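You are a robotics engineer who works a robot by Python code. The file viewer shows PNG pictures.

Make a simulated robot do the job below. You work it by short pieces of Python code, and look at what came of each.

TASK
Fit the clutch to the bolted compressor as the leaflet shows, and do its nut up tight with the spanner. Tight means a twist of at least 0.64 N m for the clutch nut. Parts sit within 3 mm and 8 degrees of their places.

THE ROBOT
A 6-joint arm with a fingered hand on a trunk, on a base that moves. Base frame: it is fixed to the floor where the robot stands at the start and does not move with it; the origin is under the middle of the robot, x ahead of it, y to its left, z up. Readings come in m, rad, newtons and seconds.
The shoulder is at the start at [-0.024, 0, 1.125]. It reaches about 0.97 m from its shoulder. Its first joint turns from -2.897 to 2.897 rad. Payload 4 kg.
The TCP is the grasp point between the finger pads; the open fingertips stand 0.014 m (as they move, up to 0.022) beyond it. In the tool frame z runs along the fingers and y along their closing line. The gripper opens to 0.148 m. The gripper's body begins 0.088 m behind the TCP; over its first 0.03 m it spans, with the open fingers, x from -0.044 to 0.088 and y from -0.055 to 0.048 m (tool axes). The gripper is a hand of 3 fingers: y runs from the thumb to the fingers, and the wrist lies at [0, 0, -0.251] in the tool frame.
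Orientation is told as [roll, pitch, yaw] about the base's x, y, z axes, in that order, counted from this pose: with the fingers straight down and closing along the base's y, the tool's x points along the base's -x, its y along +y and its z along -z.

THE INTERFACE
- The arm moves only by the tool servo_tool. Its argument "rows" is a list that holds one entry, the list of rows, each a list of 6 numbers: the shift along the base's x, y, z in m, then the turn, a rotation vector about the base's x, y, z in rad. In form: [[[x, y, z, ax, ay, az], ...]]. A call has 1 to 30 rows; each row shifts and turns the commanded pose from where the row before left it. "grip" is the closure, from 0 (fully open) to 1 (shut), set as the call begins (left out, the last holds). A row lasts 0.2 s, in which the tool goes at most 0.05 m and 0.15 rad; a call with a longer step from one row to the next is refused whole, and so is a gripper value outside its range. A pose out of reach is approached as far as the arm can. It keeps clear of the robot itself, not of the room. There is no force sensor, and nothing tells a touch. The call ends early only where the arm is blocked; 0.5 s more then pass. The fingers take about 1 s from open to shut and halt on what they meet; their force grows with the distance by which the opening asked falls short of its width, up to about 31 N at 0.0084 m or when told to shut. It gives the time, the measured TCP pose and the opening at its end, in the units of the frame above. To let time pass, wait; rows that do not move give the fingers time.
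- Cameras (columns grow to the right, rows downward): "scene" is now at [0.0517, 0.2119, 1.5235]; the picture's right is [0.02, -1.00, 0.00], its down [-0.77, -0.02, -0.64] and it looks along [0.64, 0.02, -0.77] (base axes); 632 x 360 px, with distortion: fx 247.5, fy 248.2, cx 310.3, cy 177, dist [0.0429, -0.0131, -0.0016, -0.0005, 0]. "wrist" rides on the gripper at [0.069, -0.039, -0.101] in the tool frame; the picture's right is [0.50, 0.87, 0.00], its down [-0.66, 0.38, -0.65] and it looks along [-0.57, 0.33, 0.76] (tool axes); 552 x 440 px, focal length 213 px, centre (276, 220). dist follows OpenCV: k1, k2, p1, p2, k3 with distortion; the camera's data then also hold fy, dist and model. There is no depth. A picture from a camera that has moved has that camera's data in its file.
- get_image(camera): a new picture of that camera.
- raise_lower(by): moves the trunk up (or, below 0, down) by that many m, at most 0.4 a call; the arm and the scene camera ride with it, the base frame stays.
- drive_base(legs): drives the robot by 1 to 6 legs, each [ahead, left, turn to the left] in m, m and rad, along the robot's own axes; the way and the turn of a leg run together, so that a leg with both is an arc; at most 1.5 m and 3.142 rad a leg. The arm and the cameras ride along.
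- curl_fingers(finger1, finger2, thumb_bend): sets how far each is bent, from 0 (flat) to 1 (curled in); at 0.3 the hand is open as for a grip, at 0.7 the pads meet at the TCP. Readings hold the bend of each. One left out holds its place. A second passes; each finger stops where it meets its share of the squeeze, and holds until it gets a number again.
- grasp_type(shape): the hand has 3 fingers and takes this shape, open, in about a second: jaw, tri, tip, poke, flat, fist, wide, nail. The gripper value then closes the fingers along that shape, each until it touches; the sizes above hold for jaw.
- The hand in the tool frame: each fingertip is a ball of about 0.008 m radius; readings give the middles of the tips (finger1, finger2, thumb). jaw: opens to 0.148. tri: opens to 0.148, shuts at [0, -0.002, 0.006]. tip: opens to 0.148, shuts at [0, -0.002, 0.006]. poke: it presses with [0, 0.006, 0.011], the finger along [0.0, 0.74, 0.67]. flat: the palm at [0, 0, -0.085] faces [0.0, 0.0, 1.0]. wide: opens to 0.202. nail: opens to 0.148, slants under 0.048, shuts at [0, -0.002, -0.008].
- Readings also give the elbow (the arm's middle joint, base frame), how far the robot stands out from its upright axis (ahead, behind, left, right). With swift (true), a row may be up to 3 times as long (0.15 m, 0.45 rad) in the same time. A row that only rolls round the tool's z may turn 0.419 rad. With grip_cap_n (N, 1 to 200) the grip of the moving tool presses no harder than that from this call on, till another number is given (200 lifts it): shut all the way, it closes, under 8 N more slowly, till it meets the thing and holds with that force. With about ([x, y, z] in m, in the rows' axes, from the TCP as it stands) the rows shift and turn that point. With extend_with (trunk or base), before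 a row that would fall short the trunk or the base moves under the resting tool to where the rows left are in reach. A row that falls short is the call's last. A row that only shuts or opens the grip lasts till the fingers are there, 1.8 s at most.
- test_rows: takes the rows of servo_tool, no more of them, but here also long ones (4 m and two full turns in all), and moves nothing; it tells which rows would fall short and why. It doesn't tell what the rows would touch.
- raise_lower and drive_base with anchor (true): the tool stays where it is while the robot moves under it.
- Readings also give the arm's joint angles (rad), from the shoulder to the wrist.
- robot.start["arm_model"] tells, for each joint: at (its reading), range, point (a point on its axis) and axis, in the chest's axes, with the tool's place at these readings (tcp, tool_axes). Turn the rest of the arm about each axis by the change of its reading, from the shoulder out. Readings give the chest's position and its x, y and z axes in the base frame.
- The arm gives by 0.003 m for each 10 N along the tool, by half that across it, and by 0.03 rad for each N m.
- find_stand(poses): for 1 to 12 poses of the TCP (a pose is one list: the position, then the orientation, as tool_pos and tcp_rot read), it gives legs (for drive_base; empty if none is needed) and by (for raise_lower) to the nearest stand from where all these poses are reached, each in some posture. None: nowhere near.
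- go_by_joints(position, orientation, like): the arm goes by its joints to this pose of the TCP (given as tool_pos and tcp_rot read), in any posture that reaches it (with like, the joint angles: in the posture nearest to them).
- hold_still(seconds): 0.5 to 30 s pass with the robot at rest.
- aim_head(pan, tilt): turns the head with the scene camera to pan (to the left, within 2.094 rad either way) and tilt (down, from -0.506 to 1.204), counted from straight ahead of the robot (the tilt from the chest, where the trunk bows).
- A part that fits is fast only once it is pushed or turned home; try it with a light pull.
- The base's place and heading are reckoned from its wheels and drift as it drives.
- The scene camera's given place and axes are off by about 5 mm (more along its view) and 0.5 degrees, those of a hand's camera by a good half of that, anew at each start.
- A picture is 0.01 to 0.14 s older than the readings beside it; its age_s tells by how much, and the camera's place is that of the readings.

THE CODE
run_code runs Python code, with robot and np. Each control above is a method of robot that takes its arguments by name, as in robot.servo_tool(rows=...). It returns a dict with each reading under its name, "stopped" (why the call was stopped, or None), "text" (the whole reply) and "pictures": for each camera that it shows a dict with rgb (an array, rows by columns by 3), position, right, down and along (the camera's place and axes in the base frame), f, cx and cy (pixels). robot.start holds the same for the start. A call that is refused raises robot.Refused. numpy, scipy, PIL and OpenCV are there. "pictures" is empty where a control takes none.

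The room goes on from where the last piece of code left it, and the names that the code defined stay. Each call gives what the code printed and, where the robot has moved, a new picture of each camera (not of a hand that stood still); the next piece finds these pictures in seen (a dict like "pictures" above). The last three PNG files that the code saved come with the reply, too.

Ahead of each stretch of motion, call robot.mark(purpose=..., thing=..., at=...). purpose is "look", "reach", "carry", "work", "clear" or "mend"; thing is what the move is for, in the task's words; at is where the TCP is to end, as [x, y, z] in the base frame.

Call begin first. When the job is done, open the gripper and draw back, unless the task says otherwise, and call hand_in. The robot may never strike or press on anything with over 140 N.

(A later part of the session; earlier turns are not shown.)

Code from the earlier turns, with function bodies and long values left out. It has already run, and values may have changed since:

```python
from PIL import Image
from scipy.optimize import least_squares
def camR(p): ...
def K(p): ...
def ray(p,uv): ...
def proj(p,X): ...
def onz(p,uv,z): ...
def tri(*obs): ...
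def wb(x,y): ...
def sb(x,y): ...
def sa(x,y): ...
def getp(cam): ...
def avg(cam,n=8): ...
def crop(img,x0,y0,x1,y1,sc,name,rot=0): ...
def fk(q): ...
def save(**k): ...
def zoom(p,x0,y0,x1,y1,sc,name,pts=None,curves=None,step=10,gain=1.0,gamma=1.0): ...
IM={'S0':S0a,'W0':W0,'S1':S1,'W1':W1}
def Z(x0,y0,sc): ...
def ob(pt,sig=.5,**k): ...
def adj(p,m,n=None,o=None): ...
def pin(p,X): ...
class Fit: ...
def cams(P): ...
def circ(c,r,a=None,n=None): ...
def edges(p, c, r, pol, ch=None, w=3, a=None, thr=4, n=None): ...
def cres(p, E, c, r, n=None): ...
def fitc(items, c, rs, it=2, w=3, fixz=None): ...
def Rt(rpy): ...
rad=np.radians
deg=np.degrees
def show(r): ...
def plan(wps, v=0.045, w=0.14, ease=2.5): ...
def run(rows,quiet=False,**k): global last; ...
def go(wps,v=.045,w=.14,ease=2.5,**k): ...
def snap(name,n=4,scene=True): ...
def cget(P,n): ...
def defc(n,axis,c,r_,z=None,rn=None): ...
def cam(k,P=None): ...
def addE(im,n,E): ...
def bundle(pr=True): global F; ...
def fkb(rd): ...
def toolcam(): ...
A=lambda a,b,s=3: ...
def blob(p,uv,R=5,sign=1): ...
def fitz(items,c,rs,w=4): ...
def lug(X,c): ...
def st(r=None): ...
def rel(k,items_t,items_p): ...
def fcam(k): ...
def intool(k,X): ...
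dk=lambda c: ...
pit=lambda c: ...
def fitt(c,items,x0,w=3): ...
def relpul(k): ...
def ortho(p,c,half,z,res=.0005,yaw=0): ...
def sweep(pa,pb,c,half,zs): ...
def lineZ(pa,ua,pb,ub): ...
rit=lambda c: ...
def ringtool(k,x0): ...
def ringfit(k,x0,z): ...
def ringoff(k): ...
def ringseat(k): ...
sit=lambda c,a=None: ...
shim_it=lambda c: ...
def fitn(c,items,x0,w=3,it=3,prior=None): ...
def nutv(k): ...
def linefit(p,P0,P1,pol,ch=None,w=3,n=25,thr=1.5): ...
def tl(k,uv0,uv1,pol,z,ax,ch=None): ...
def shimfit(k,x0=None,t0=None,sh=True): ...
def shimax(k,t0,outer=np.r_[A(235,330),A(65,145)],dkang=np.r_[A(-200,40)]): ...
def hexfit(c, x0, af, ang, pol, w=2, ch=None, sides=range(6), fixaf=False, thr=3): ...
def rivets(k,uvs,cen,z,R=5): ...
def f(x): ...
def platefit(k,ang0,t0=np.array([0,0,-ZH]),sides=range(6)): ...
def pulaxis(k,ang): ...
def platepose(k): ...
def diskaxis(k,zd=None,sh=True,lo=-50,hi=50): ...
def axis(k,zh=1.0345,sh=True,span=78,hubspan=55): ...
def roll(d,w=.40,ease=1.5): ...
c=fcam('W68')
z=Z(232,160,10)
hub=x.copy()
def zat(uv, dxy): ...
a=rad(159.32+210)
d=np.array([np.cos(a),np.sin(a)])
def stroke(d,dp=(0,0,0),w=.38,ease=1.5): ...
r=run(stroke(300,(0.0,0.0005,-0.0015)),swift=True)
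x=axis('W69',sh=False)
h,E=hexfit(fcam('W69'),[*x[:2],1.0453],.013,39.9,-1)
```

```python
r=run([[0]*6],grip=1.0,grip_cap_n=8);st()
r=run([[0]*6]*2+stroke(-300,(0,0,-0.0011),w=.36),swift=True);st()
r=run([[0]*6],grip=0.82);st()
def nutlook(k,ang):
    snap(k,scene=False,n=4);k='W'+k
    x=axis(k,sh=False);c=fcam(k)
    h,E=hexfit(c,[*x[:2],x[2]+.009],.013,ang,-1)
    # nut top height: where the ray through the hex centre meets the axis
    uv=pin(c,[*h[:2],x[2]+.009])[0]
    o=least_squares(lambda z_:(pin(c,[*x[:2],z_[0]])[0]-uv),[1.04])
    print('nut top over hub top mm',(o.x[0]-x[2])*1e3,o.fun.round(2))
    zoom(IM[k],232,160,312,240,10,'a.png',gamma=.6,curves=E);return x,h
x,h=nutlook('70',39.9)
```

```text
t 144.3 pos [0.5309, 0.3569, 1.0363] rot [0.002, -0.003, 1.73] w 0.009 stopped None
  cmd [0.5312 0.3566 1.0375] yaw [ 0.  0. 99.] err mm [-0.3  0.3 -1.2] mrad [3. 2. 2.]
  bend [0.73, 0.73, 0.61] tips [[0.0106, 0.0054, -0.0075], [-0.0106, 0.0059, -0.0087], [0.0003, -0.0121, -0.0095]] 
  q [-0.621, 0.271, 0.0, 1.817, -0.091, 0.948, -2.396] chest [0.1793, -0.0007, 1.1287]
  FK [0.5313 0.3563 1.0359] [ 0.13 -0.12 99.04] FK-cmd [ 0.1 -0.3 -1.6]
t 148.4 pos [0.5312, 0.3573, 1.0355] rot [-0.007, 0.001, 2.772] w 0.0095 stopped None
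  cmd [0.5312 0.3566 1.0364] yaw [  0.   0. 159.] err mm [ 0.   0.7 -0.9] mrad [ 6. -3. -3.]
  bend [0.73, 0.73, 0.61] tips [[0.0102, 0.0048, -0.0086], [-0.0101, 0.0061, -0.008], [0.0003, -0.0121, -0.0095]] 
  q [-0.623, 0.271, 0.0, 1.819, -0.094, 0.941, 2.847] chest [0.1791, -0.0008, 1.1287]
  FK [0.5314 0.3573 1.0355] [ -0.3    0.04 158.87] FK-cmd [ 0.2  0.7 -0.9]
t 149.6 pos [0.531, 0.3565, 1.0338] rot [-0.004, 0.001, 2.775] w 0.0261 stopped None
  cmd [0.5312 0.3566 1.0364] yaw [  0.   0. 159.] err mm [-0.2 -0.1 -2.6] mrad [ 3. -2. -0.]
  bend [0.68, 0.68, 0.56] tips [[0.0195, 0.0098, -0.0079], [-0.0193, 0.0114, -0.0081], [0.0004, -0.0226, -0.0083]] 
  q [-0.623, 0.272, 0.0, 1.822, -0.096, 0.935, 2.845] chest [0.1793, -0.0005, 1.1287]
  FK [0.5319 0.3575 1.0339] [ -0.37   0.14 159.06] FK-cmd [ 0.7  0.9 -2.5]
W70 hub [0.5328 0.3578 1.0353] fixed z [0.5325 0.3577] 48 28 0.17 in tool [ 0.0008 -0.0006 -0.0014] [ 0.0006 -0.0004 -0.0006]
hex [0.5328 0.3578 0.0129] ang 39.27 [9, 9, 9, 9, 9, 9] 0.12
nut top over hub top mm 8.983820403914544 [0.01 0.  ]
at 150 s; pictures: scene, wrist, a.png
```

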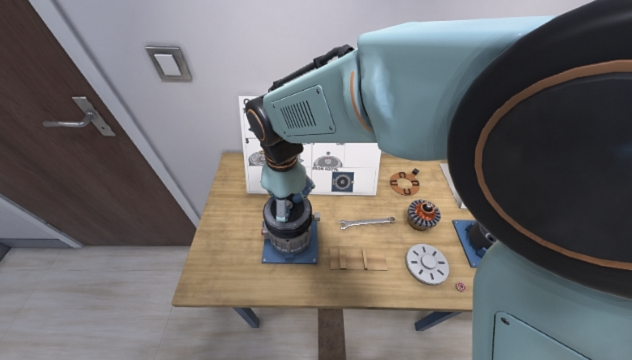

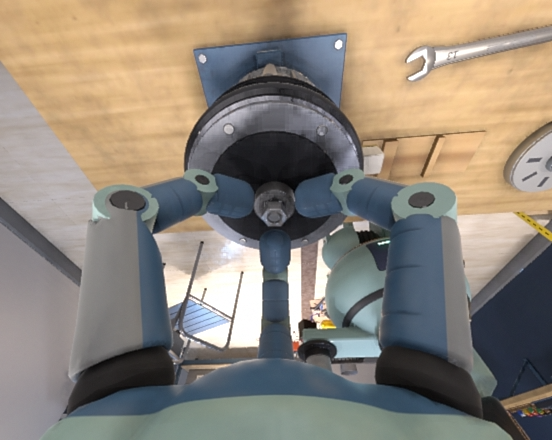

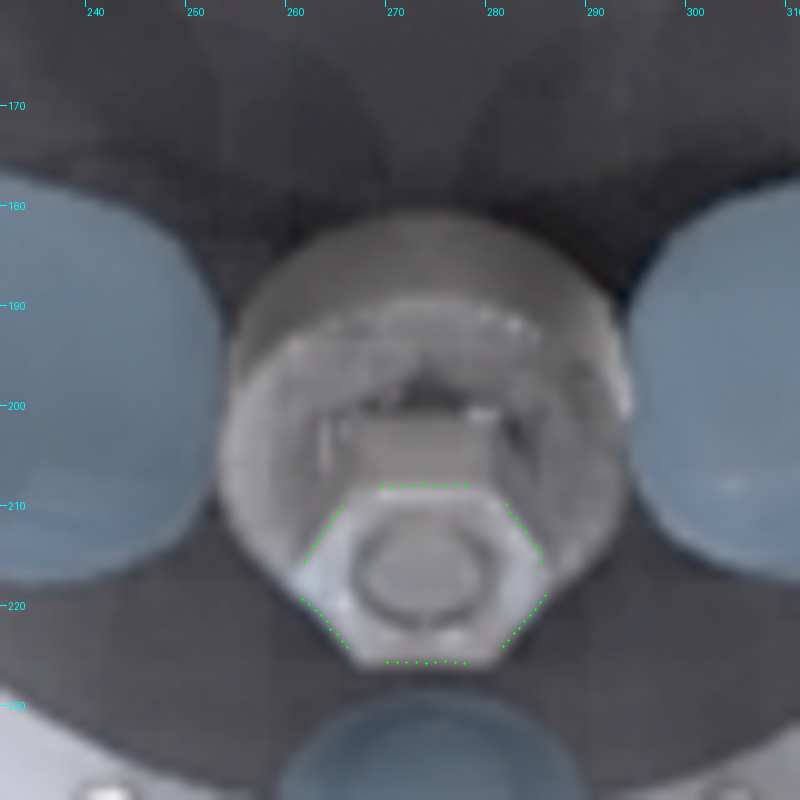

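```python
robot.mark(purpose='work',thing='clutch nut',at=[0.5315,0.3566,1.036])
for i,k in enumerate(['71','72']):
    r=run(stroke(300,(0.0003 if i==0 else 0,0,0.0006)),swift=True,quiet=True);st()
    r=run([[0]*6],grip=1.0,grip_cap_n=8,quiet=True);st();print(r['width'])
    r=run([[0]*6]*1+stroke(-300,(0,0,-0.0008),w=.36),swift=True,quiet=True);st();print(r['width'],r['fingertips'],r['joint angles'])
    r=run([[0]*6],grip=0.82,quiet=True);st()
    x,h=nutlook(k,39.5)
    if abs(h[3]-39.5)>4:break
```

```text
FK [0.5315 0.3568 1.0355] [-0.07 -0.   99.44] FK-cmd [ 0.   0.2 -1.5]
  FK [0.5315 0.3567 1.0345] [ 0.03  0.07 99.17] FK-cmd [-0.   0.1 -2.5]
0.0091
  FK [0.5318 0.3566 1.0341] [  0.16  -0.15 158.95] FK-cmd [ 0.3  0.  -2.1]
0.0099 [[0.0099, 0.0047, -0.0085], [-0.0107, 0.0052, -0.0092], [-0.0002, -0.0123, -0.0096]] [-0.621, 0.276, 0.0, 1.815, -0.093, 0.948, 2.843]
  FK [0.5323 0.3568 1.0341] [  0.06  -0.06 159.1 ] FK-cmd [ 0.8  0.2 -2.1]
W71 hub [0.5332 0.3574 1.0356] fixed z [0.5328 0.3574] 37 21 0.15 in tool [ 0.0006 -0.0009 -0.0015] [ 0.0002 -0.0007 -0.0004]
hex [0.5341 0.3575 0.0128] ang 39.24 [9, 8, 9, 9, 9, 9] 0.11
nut top over hub top mm 7.8978612935669545 [-0.01 -0.  ]
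  FK [0.5308 0.3569 1.034 ] [-0.08 -0.16 99.51] FK-cmd [-0.7  0.3 -2.8]
  FK [0.5309 0.357  1.0339] [-0.07 -0.15 99.23] FK-cmd [-0.6  0.4 -2.9]
0.0103
  FK [0.5313 0.3565 1.0322] [ -0.03   0.12 159.04] FK-cmd [-0.2 -0.1 -3.8]
0.0098 [[0.0099, 0.0059, -0.0093], [-0.0108, 0.0057, -0.0089], [0.0005, -0.0131, -0.0094]] [-0.623, 0.276, 0.0, 1.822, -0.098, 0.937, 2.847]
  FK [0.531  0.3568 1.0311] [  0.06  -0.01 159.09] FK-cmd [-0.5  0.2 -4.9]
W72 hub [0.5324 0.3575 1.0348] fixed z [0.5323 0.3575] 67 30 0.15 in tool [ 0.001  -0.0012 -0.0038] [ 0.0009 -0.0011 -0.0034]
hex [0.534  0.3578 0.0126] ang 39.97 [9, 6, 9, 8, 9, 7] 0.14
nut top over hub top mm 7.0778916661082825 [0.11 0.  ]
at 169 s; pictures: scene, wrist, a.png
```

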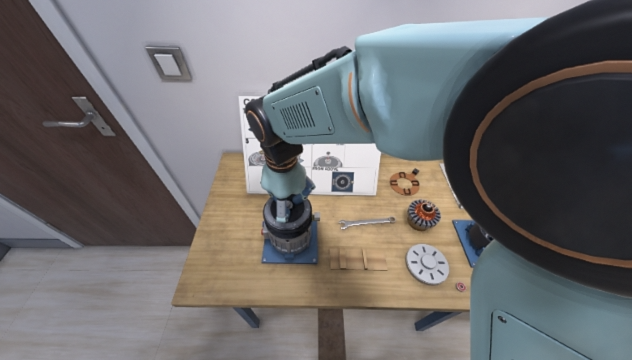

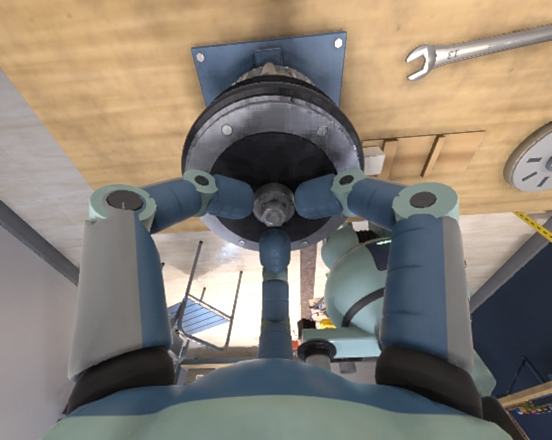

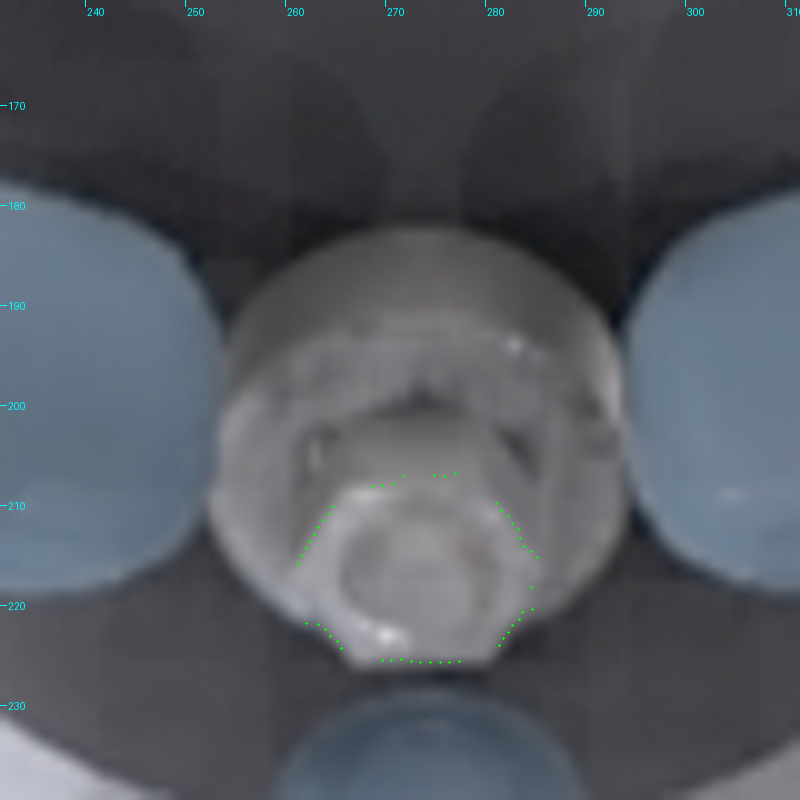

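```python
robot.mark(purpose='work',thing='clutch nut',at=[0.5318,0.3566,1.035])
rows=stroke(240,(0.0005,0,0));rows[0][2]=0.002;rows[1][2]=0.0015
r=run(rows,swift=True,quiet=True);st()
r=run([[0]*6],grip=1.0,grip_cap_n=8,quiet=True);st();print(r['width'],r['fingertips'])
r=run([[0]*6]*1+stroke(-120,(0,0,-0.0002),w=.30),swift=True,quiet=True);st();print(r['width'],r['fingertips'],r['joint angles'],r['tcp_rot'])
snap('73',scene=False,n=4)
zoom(IM['W73'],232,160,312,240,10,'a.png',gamma=.6)
```

```text
FK [0.5321 0.3565 1.035 ] [ 0.02  0.08 39.39] FK-cmd [ 0.1 -0.1 -4.5]
  FK [0.5312 0.3571 1.0361] [ 0.04  0.01 39.15] FK-cmd [-0.8  0.5 -3.4]
0.0075 [[0.0101, 0.0058, -0.0083], [-0.0111, 0.0065, -0.0083], [0.0, -0.0124, -0.0075]]
  FK [0.5316 0.358  1.0357] [ -0.07   0.05 -81.03] FK-cmd [-0.4  1.4 -3.6]
0.008 [[0.01, 0.0047, -0.0082], [-0.0111, 0.0065, -0.0083], [-0.0004, -0.0117, -0.009]] [-0.623, 0.274, 0.0, 1.813, -0.093, 0.949, 0.75] [-0.003, 0.002, -1.414]
at 176 s; pictures: scene, wrist, a.png
```

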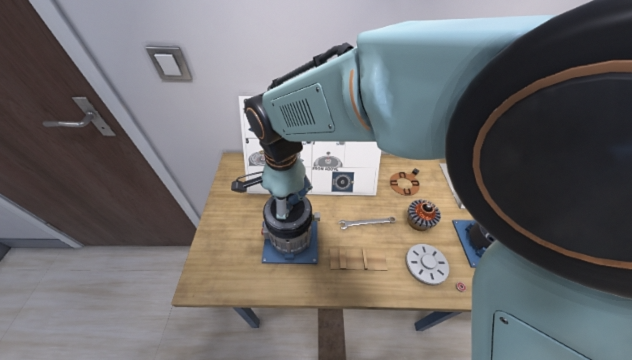

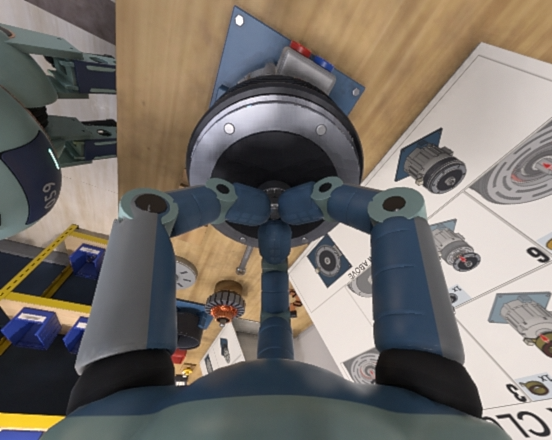

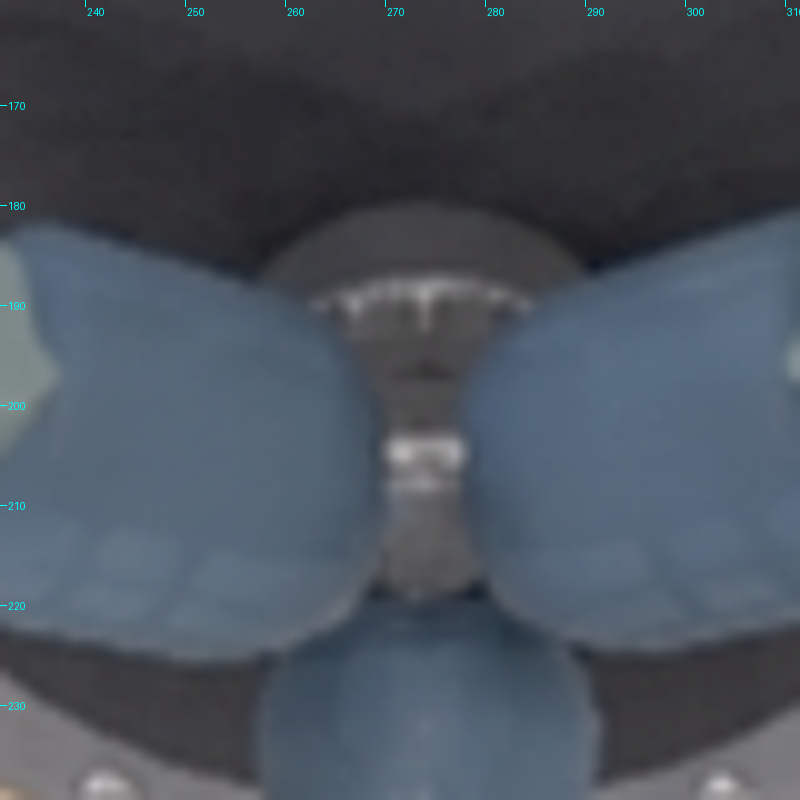

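```python
r=run(stroke(-45,(0,0,0),w=.25),quiet=True);st();print(r['width'],r['fingertips'],r['joint angles'],r['tcp_rot'])
snap('74',scene=False,n=4)
zoom(IM['W74'],232,160,312,240,10,'a.png',gamma=.6)
```

```text
FK [0.5322 0.357  1.0352] [  -0.08    0.2  -125.94] FK-cmd [ 0.2  0.4 -4.1]
0.0079 [[0.01, 0.0047, -0.0082], [-0.0111, 0.0065, -0.0083], [-0.0001, -0.0118, -0.0079]] [-0.621, 0.271, 0.0, 1.819, -0.093, 0.942, 1.532] [0.0, 0.006, -2.198]
at 177 s; pictures: scene, wrist, a.png
```

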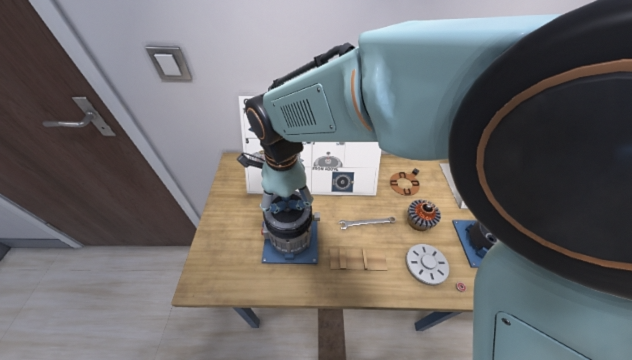

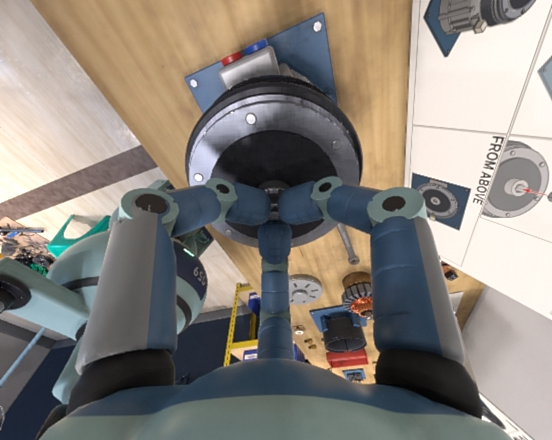

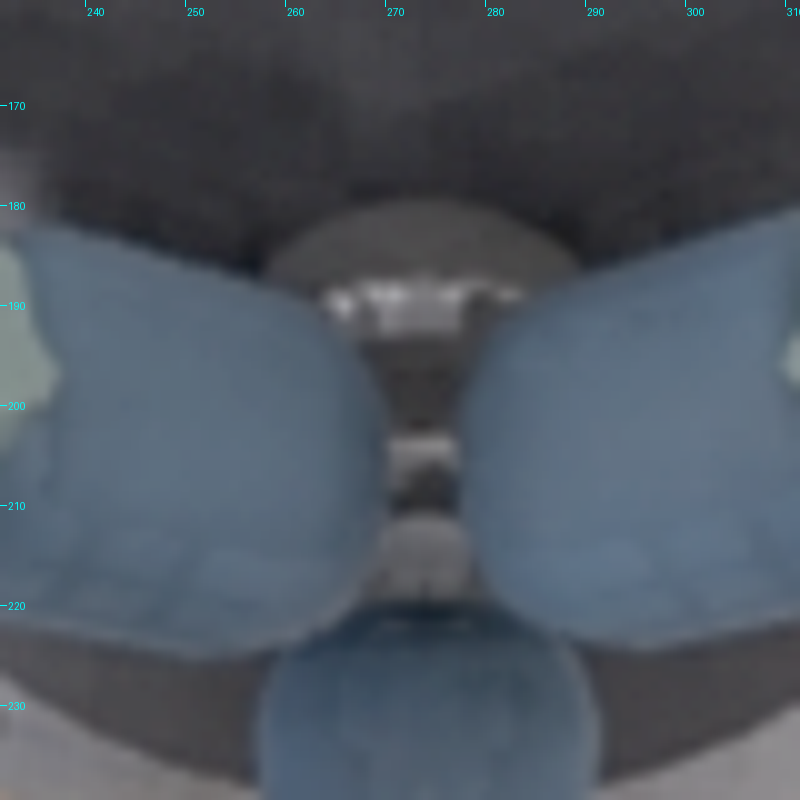

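```python
r=run(stroke(-45,(0,0,0),w=.25),quiet=True);st();print(r['width'],r['fingertips'],r['joint angles'],r['tcp_rot'])
snap('75',scene=False,n=4)
zoom(IM['W75'],232,160,312,240,10,'a.png',gamma=.6)
```

```text
FK [0.532  0.3577 1.0365] [  -0.18    0.13 -170.96] FK-cmd [ 0.   1.1 -2.8]
0.0078 [[0.0127, 0.0038, -0.0077], [-0.0105, 0.0086, -0.008], [-0.0005, -0.0129, -0.0076]] [-0.623, 0.271, 0.0, 1.815, -0.094, 0.946, 2.32] [-0.004, 0.001, -2.985]
at 178 s; pictures: scene, wrist, a.png
```

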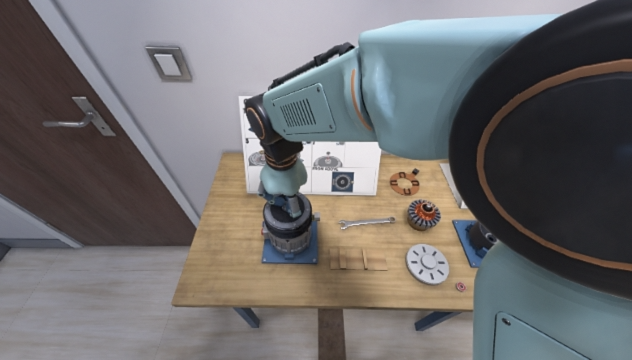

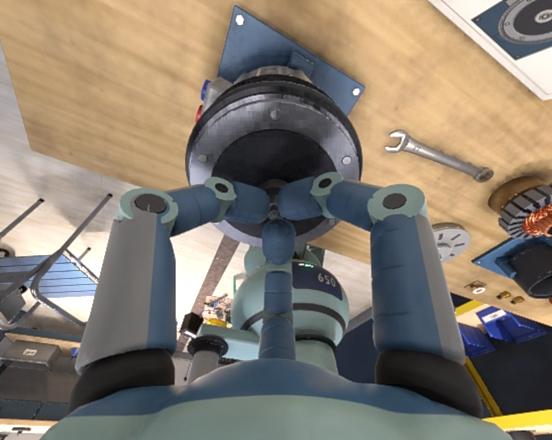

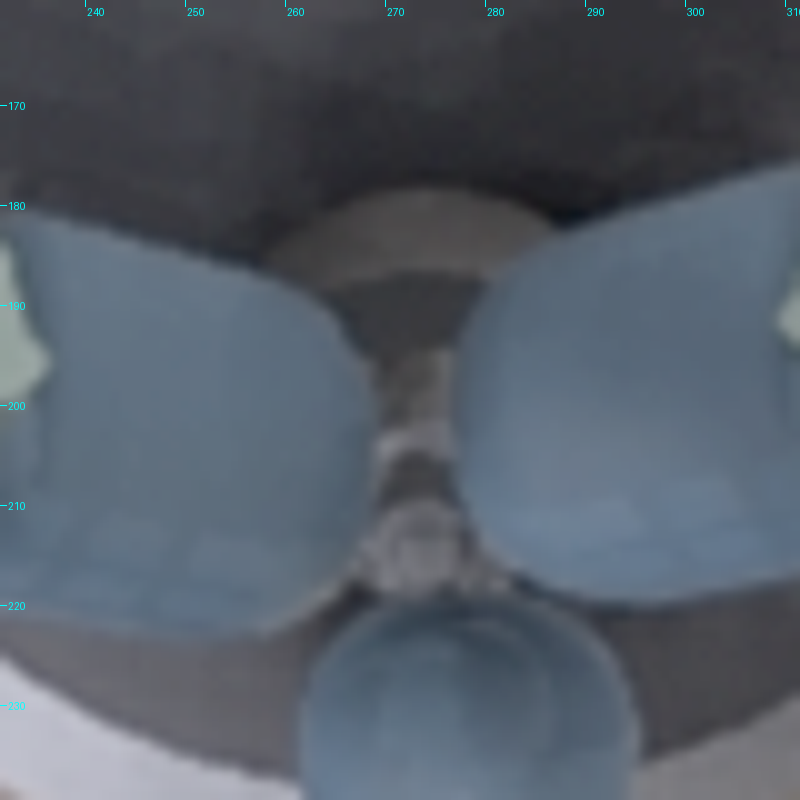

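```python
robot.mark(purpose='clear',thing='clutch nut',at=[0.532,0.3566,1.036])
r=run([[0]*6],grip=0.78,quiet=True);st();print(r['width'],r['fingertips'])
x,h=nutlook('76',39.5+(-210+25)%60)
```

```text
FK [0.5314 0.357  1.0355] [  -0.07    0.   -170.72] FK-cmd [-0.6  0.4 -3.8]
0.0317 [[0.0211, 0.0121, -0.0079], [-0.0203, 0.0115, -0.0081], [-0.0001, -0.0244, -0.0071]]
W76 hub [0.5322 0.358  1.035 ] fixed z [0.5321 0.3579] 76 36 0.2 in tool [ 0.001  -0.0008  0.0005] [ 0.0009 -0.0008  0.001 ]
hex [0.5312 0.3574 0.0124] ang 87.89 [9, 0, 0, 4, 5, 3] 0.23
nut top over hub top mm 10.426998082078809 [0.29 0.  ]
at 180 s; pictures: scene, wrist, a.png
```

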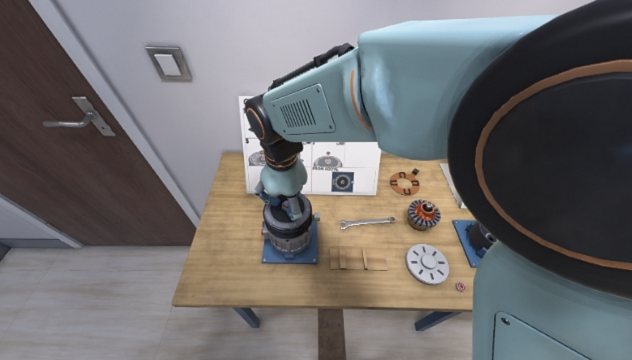

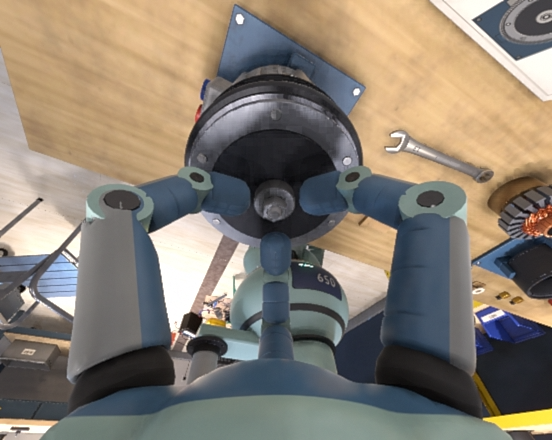

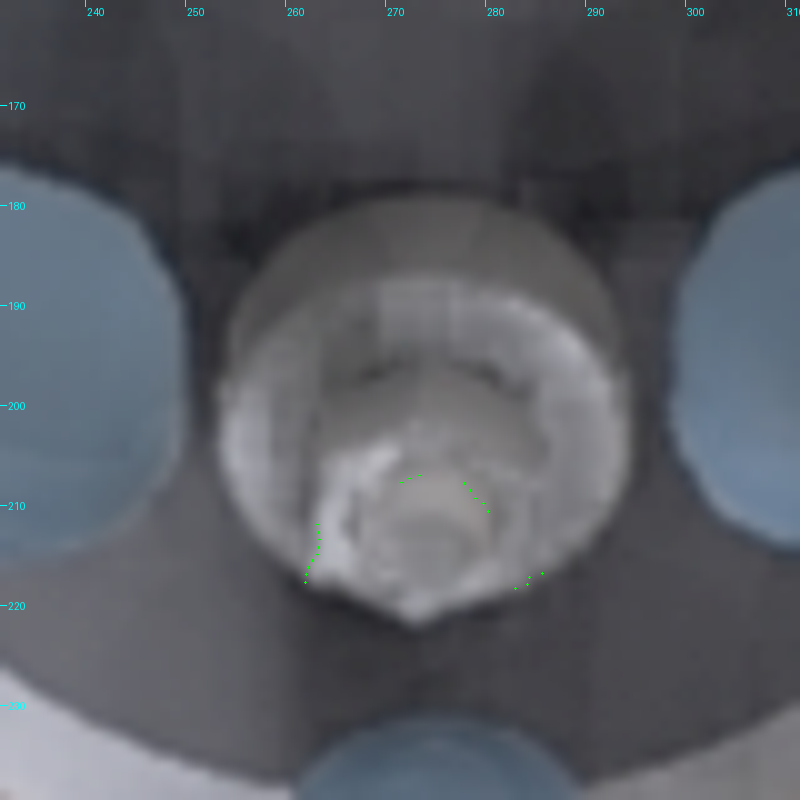

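```python
snap('76',scene=True,n=12)
c=fcam('W76');x=axis('W76',sh=False)
h,E=hexfit(c,[*x[:2],x[2]+.0065],.013,42,-1,thr=1.5)
P=[pin(c,circ([*x[:2],x[2]+dz],.0075,rad(h[3]+60*np.arange(6)))) for dz in (0,.0065)]
im=zoom(IM['W76'],247,180,302,235,15,'a.png',gamma=.8,gain=1.4,curves=E,pts=np.vstack(P))
# spanner in several views
ims=[]
for k in ['W68','W70','W76','W66','W58','W55']:
    o=ortho(fcam(k),[.634,.15],.11,.8665,res=.0005,yaw=0)
    ims.append(np.clip(o,0,255).astype(np.uint8))
Image.fromarray(np.vstack([np.hstack(ims[:3]),np.hstack(ims[3:])])).save('b.png')
```

```text
W76 hub [0.5322 0.358  1.035 ] fixed z [0.5321 0.3579] 76 36 0.2 in tool [ 0.001  -0.0008  0.0005] [ 0.0009 -0.0008  0.001 ]
hex [0.5321 0.3581 0.0126] ang 32.9 [8, 9, 9, 9, 8, 7] 0.35
at 180 s; pictures: a.png, b.png
```

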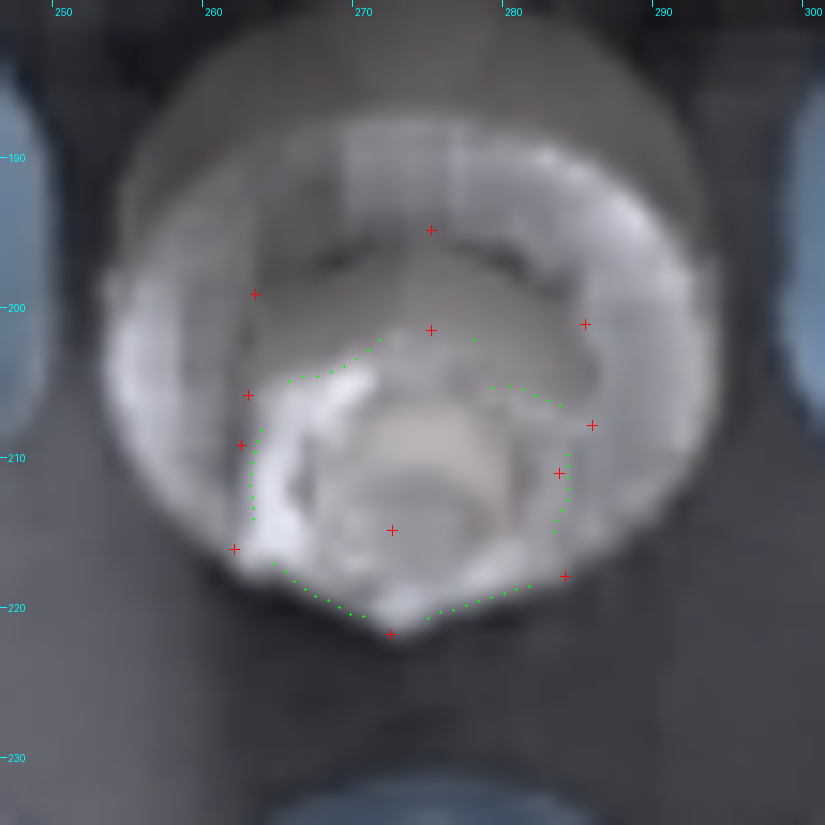

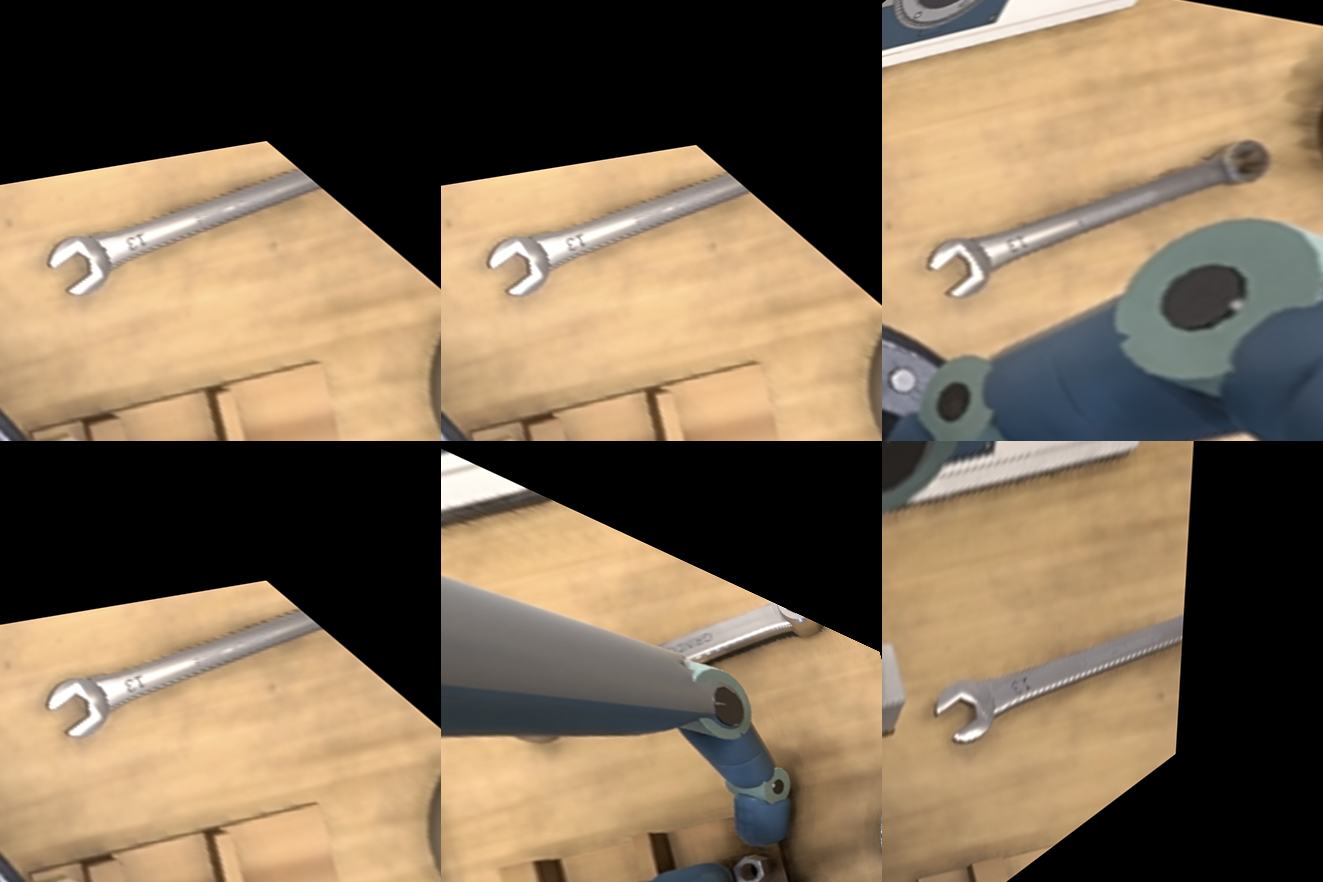

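```python
def vis(k,X):
    try:c=fcam(k)
    except Exception as e: return None
    u=pin(c,X)[0];d=np.array(X)-np.array(c['position'])
    if d@np.array(c['along'])<0 or not(8<u[0]<544 and 8<u[1]<432):return None
    return u,np.linalg.norm(d),deg(np.arctan2(-d[2],np.hypot(d[0],d[1])))
for nm,X in (('ring',[.664,.078,.8665]),('open',[.611,.222,.8665])):
    print(nm)
    for k in IM:
        if k[0]=='W':
            v=vis(k,X)
            if v and v[1]<.32:print(' ',k,v[0].round(),round(v[1],3),round(v[2]),end=';')
    print()
```

```text
ring
  W57 [ 17. 110.] 0.172 41;
open
  W14 [131. 158.] 0.207 50;  W15 [105. 189.] 0.175 42;  W16 [108. 189.] 0.176 42;  W17 [105. 190.] 0.176 42;  W19 [119. 184.] 0.181 44;  W20 [105. 193.] 0.173 41;  W21 [104. 194.] 0.172 41;  W22 [107. 193.] 0.172 41;  W23 [117. 185.] 0.181 44;  W28 [150. 241.] 0.215 37;  W29 [143. 253.] 0.206 34;  W30 [143. 255.] 0.205 33;  W31 [150. 242.] 0.213 36;  W32 [150. 242.] 0.213 36;  W33 [149. 258.] 0.214 33;  W34 [139. 277.] 0.205 29;  W35 [136. 268.] 0.198 30;  W36 [134. 269.] 0.198 30;  W37 [142. 258.] 0.204 33;  W38 [141. 258.] 0.204 33;  W54 [134. 109.] 0.313 57;  W55 [131. 109.] 0.309 57;  W57 [168. 283.] 0.236 29;  W58 [150. 294.] 0.229 26;  W59 [149. 296.] 0.229 25;  W60 [154. 285.] 0.234 28;  W61 [154. 285.] 0.234 28;  W66 [414.  64.] 0.312 62;  W67 [414.  64.] 0.312 62;  W68 [414.  64.] 0.31 62;  W70 [418.  64.] 0.307 61;  W71 [417.  63.] 0.307 61;  W72 [419.  62.] 0.304 61;
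at 180 s; pictures: none, as the robot has not moved
```

```python
def crop(k,X,half,sc,gamma=1.0):
    u=pin(fcam(k),X)[0].round().astype(int)
    im=zoom(IM[k],u[0]-half,u[1]-half,u[0]+half,u[1]+half,sc,'t.png',gamma=gamma);return np.array(im)
R_=[.664,.078,.8665];O_=[.611,.222,.8665]
a=[crop('W57',R_,30,8),crop('W76',R_,20,12),crop('W74',R_,20,12)]
b=[crop('W15',O_,30,8),crop('W14',O_,24,10),crop('W68',O_,20,12)]
Image.fromarray(np.vstack([np.hstack(a),np.hstack(b)])).save('a.png')
Image.fromarray(IM['W57']['rgb']).resize((1104,880),Image.BICUBIC).save('b.png')
Image.fromarray(IM['W14']['rgb']).resize((1104,880),Image.BICUBIC).save('c.png')
import os;os.remove('t.png')
```

```text
at 180 s; pictures: a.png, b.png, c.png
```

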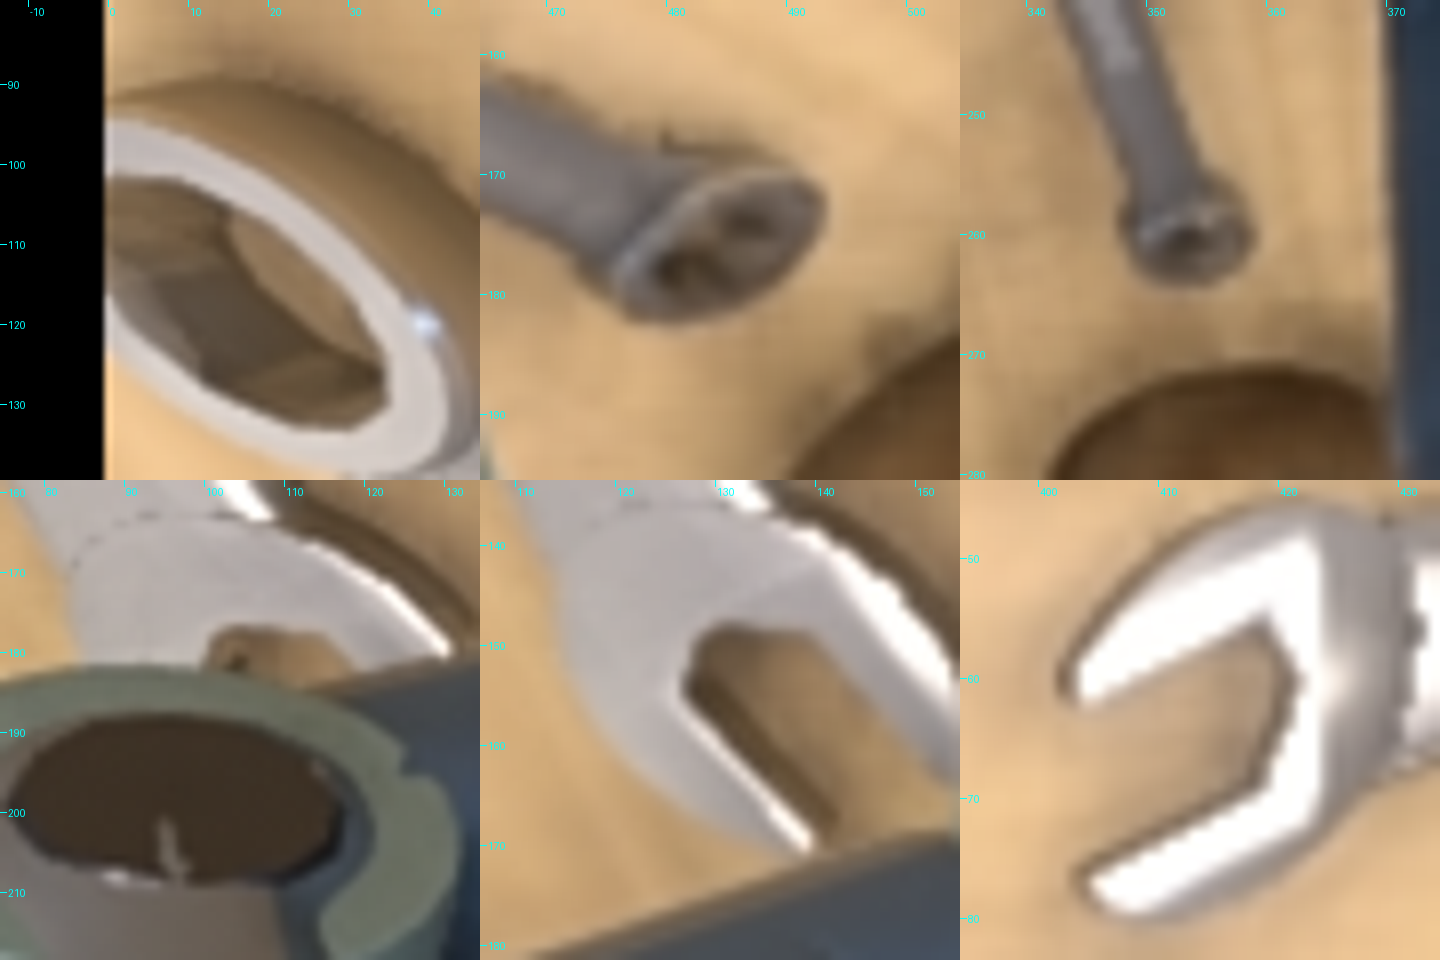

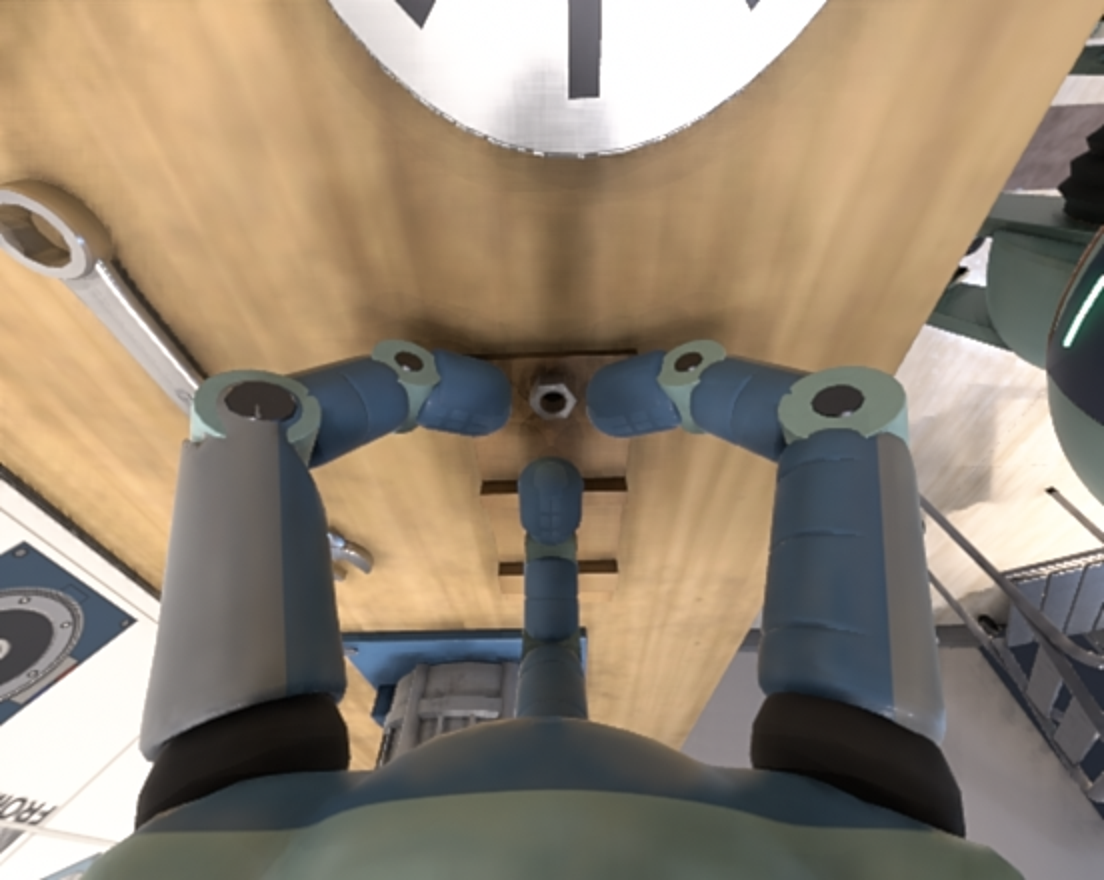

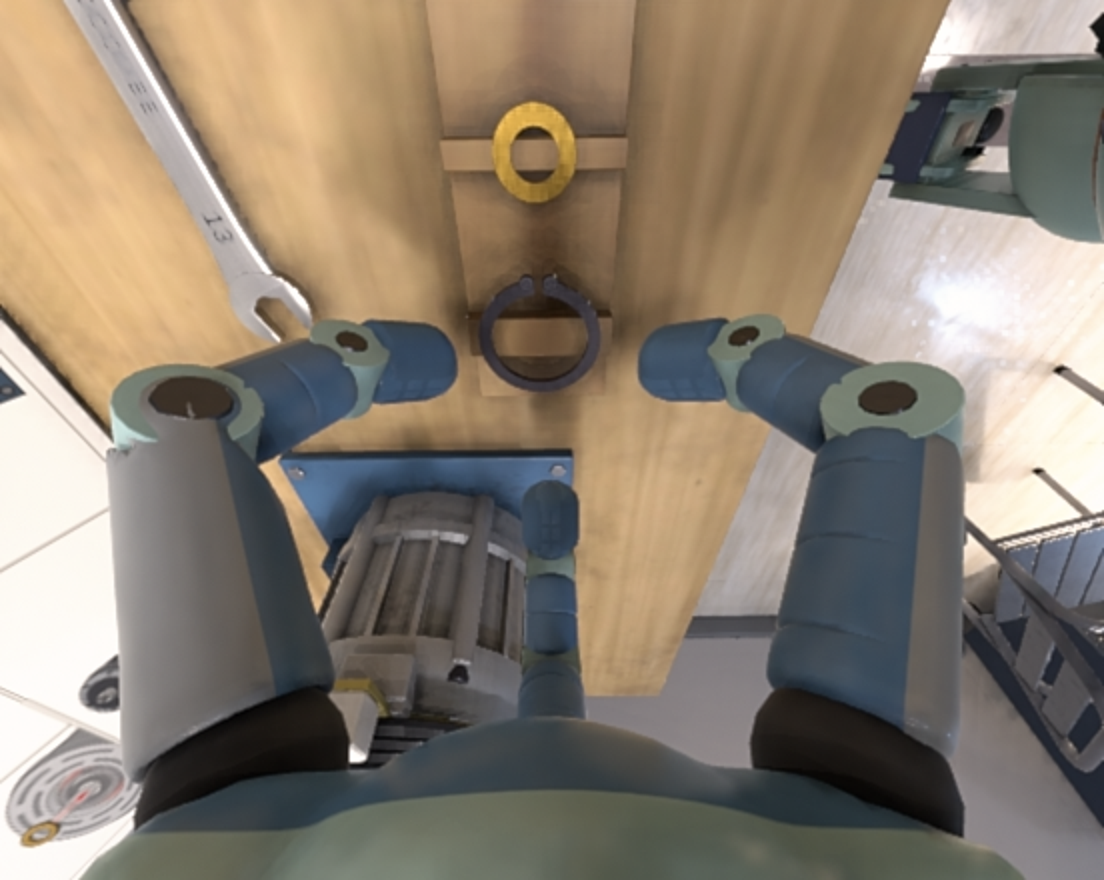

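```python
def oview(k,c,half,z,res,yaw,lines=True):
    o=np.clip(ortho(fcam(k),c,half,z,res=res,yaw=yaw),0,255).astype(np.uint8).copy()
    n=o.shape[0];m=n//2
    if lines:
        st_=int(round(.01/res))
        for i in range(m%st_,n,st_):
            o[i,m-3:m+4]=(0,255,255);o[m-3:m+4,i]=(0,255,255)
        o[::4,m]=(255,0,0);o[m,::4]=(255,0,0)
    return o
ims=[oview(k,[.6375,.150],.1,.8675,.00025,110)[:,280:520] for k in ['W76','W68','W55','W14','W15','W57']]
Image.fromarray(np.hstack(ims)).save('a.png')
zoom(IM['W74'],400,100,552,260,6,'b.png')
```

```text
at 180 s; pictures: a.png, b.png
```

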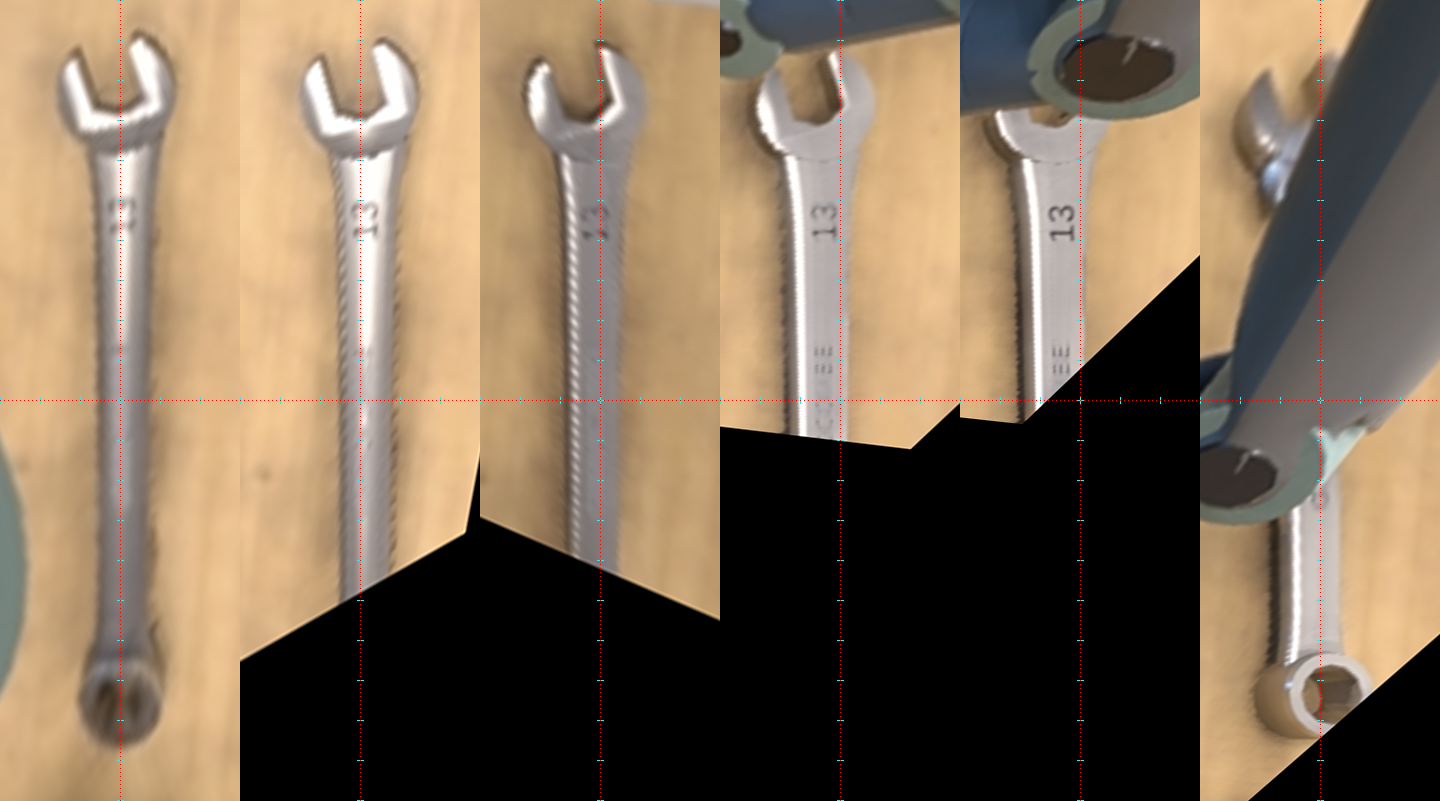

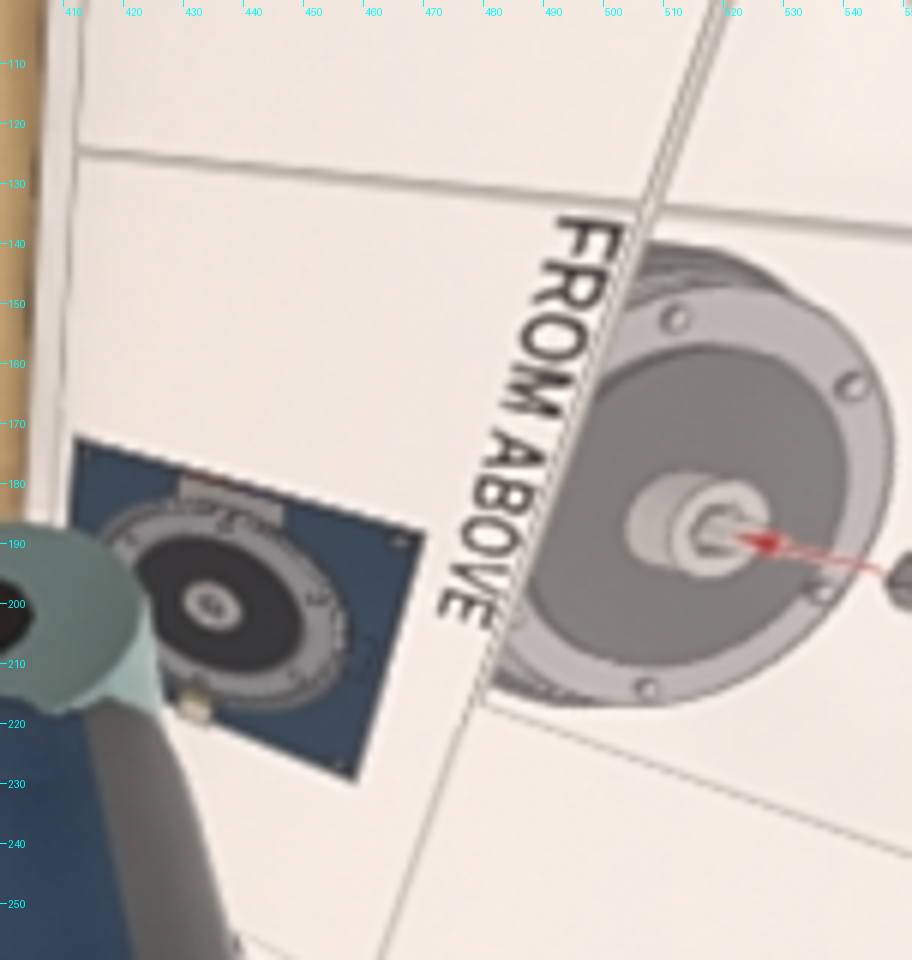

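```python
robot.mark(purpose='reach',thing='spanner',at=[0.6437,0.1417,0.861])
wps=[((0.533,0.354,1.062),-169),((0.560,0.300,1.075),-145),((0.615,0.195,1.02),-100),((0.640,0.148,0.93),-73),((0.6437,0.1417,0.885),-70)]
rows=plan(wps,v=.045,w=.14);print(len(rows))
print(robot.test_rows(rows=[rows])['text'])
r=run(rows,grip=0.745);st()
snap('77',scene=False,n=6)
Image.fromarray(oview('W77',[.6375,.150],.1,.8665,.00025,110)[:,240:560]).save('a.png')
```

```text
16
every row is in reach
fingertips at the last pose, as now bent (base frame): [[0.646, 0.165, 0.89], [0.661, 0.126, 0.89], [0.62, 0.133, 0.89]]
t 183.1 pos [0.6436, 0.1413, 0.8815] rot [0.003, 0.0, -1.212] w 0.0369 stopped None
  cmd [0.6437 0.1417 0.885 ] yaw [  0.   0. -70.] err mm [-0.1 -0.4 -3.5] mrad [ 1. -3. 10.]
  bend [0.64, 0.64, 0.53] tips [[0.0231, 0.0126, -0.0083], [-0.0243, 0.0135, -0.008], [-0.0008, -0.0275, -0.0081]] 
  q [-0.068, 0.482, 0.0, 1.991, -0.016, 0.536, -0.044] chest [0.1793, -0.0006, 1.1287]
  FK [0.644  0.1416 0.8804] [  0.02   0.04 -69.46] FK-cmd [ 0.3 -0.1 -4.6]
at 183 s; pictures: scene, wrist, a.png
```

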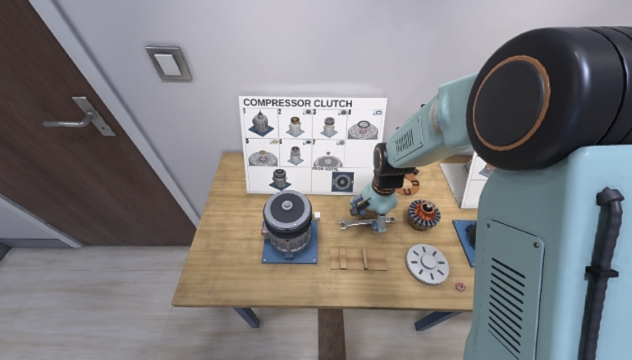

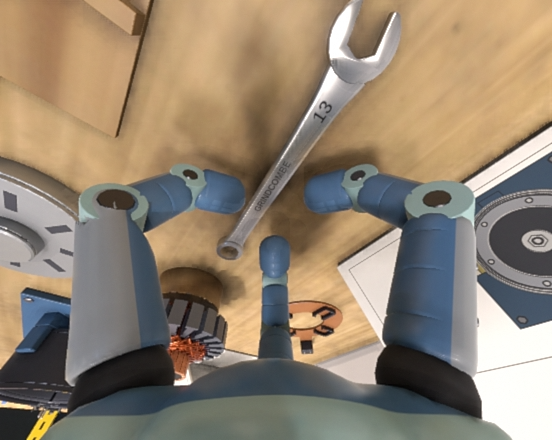

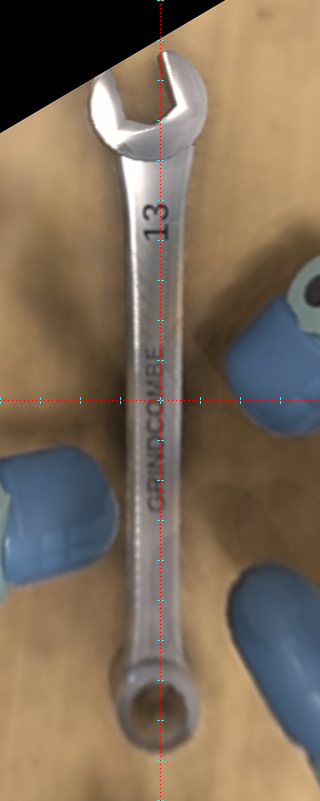

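```python
r=go([((0.6440,0.1419,0.8640),-70.3)],v=.010,ease=1.5);st()
snap('78',scene=False,n=4)
zoom(IM['W78'],186,110,366,290,5,'a.png',gamma=.8)
```

```text
t 184.2 pos [0.6422, 0.1428, 0.8605] rot [-0.001, 0.001, -1.224] w 0.0369 stopped None
  cmd [0.644  0.1419 0.864 ] yaw [  0.    0.  -70.3] err mm [-1.8  0.9 -3.5] mrad [1. 1. 3.]
  bend [0.64, 0.64, 0.53] tips [[0.0231, 0.0126, -0.0083], [-0.0243, 0.0135, -0.008], [-0.0008, -0.0275, -0.0081]] 
  q [-0.072, 0.527, 0.0, 1.99, -0.019, 0.49, -0.026] chest [0.1793, -0.0006, 1.1287]
  FK [0.644  0.1436 0.8601] [  0.14   0.02 -70.09] FK-cmd [ 0.   1.7 -3.9]
at 184 s; pictures: scene, wrist, a.png
```

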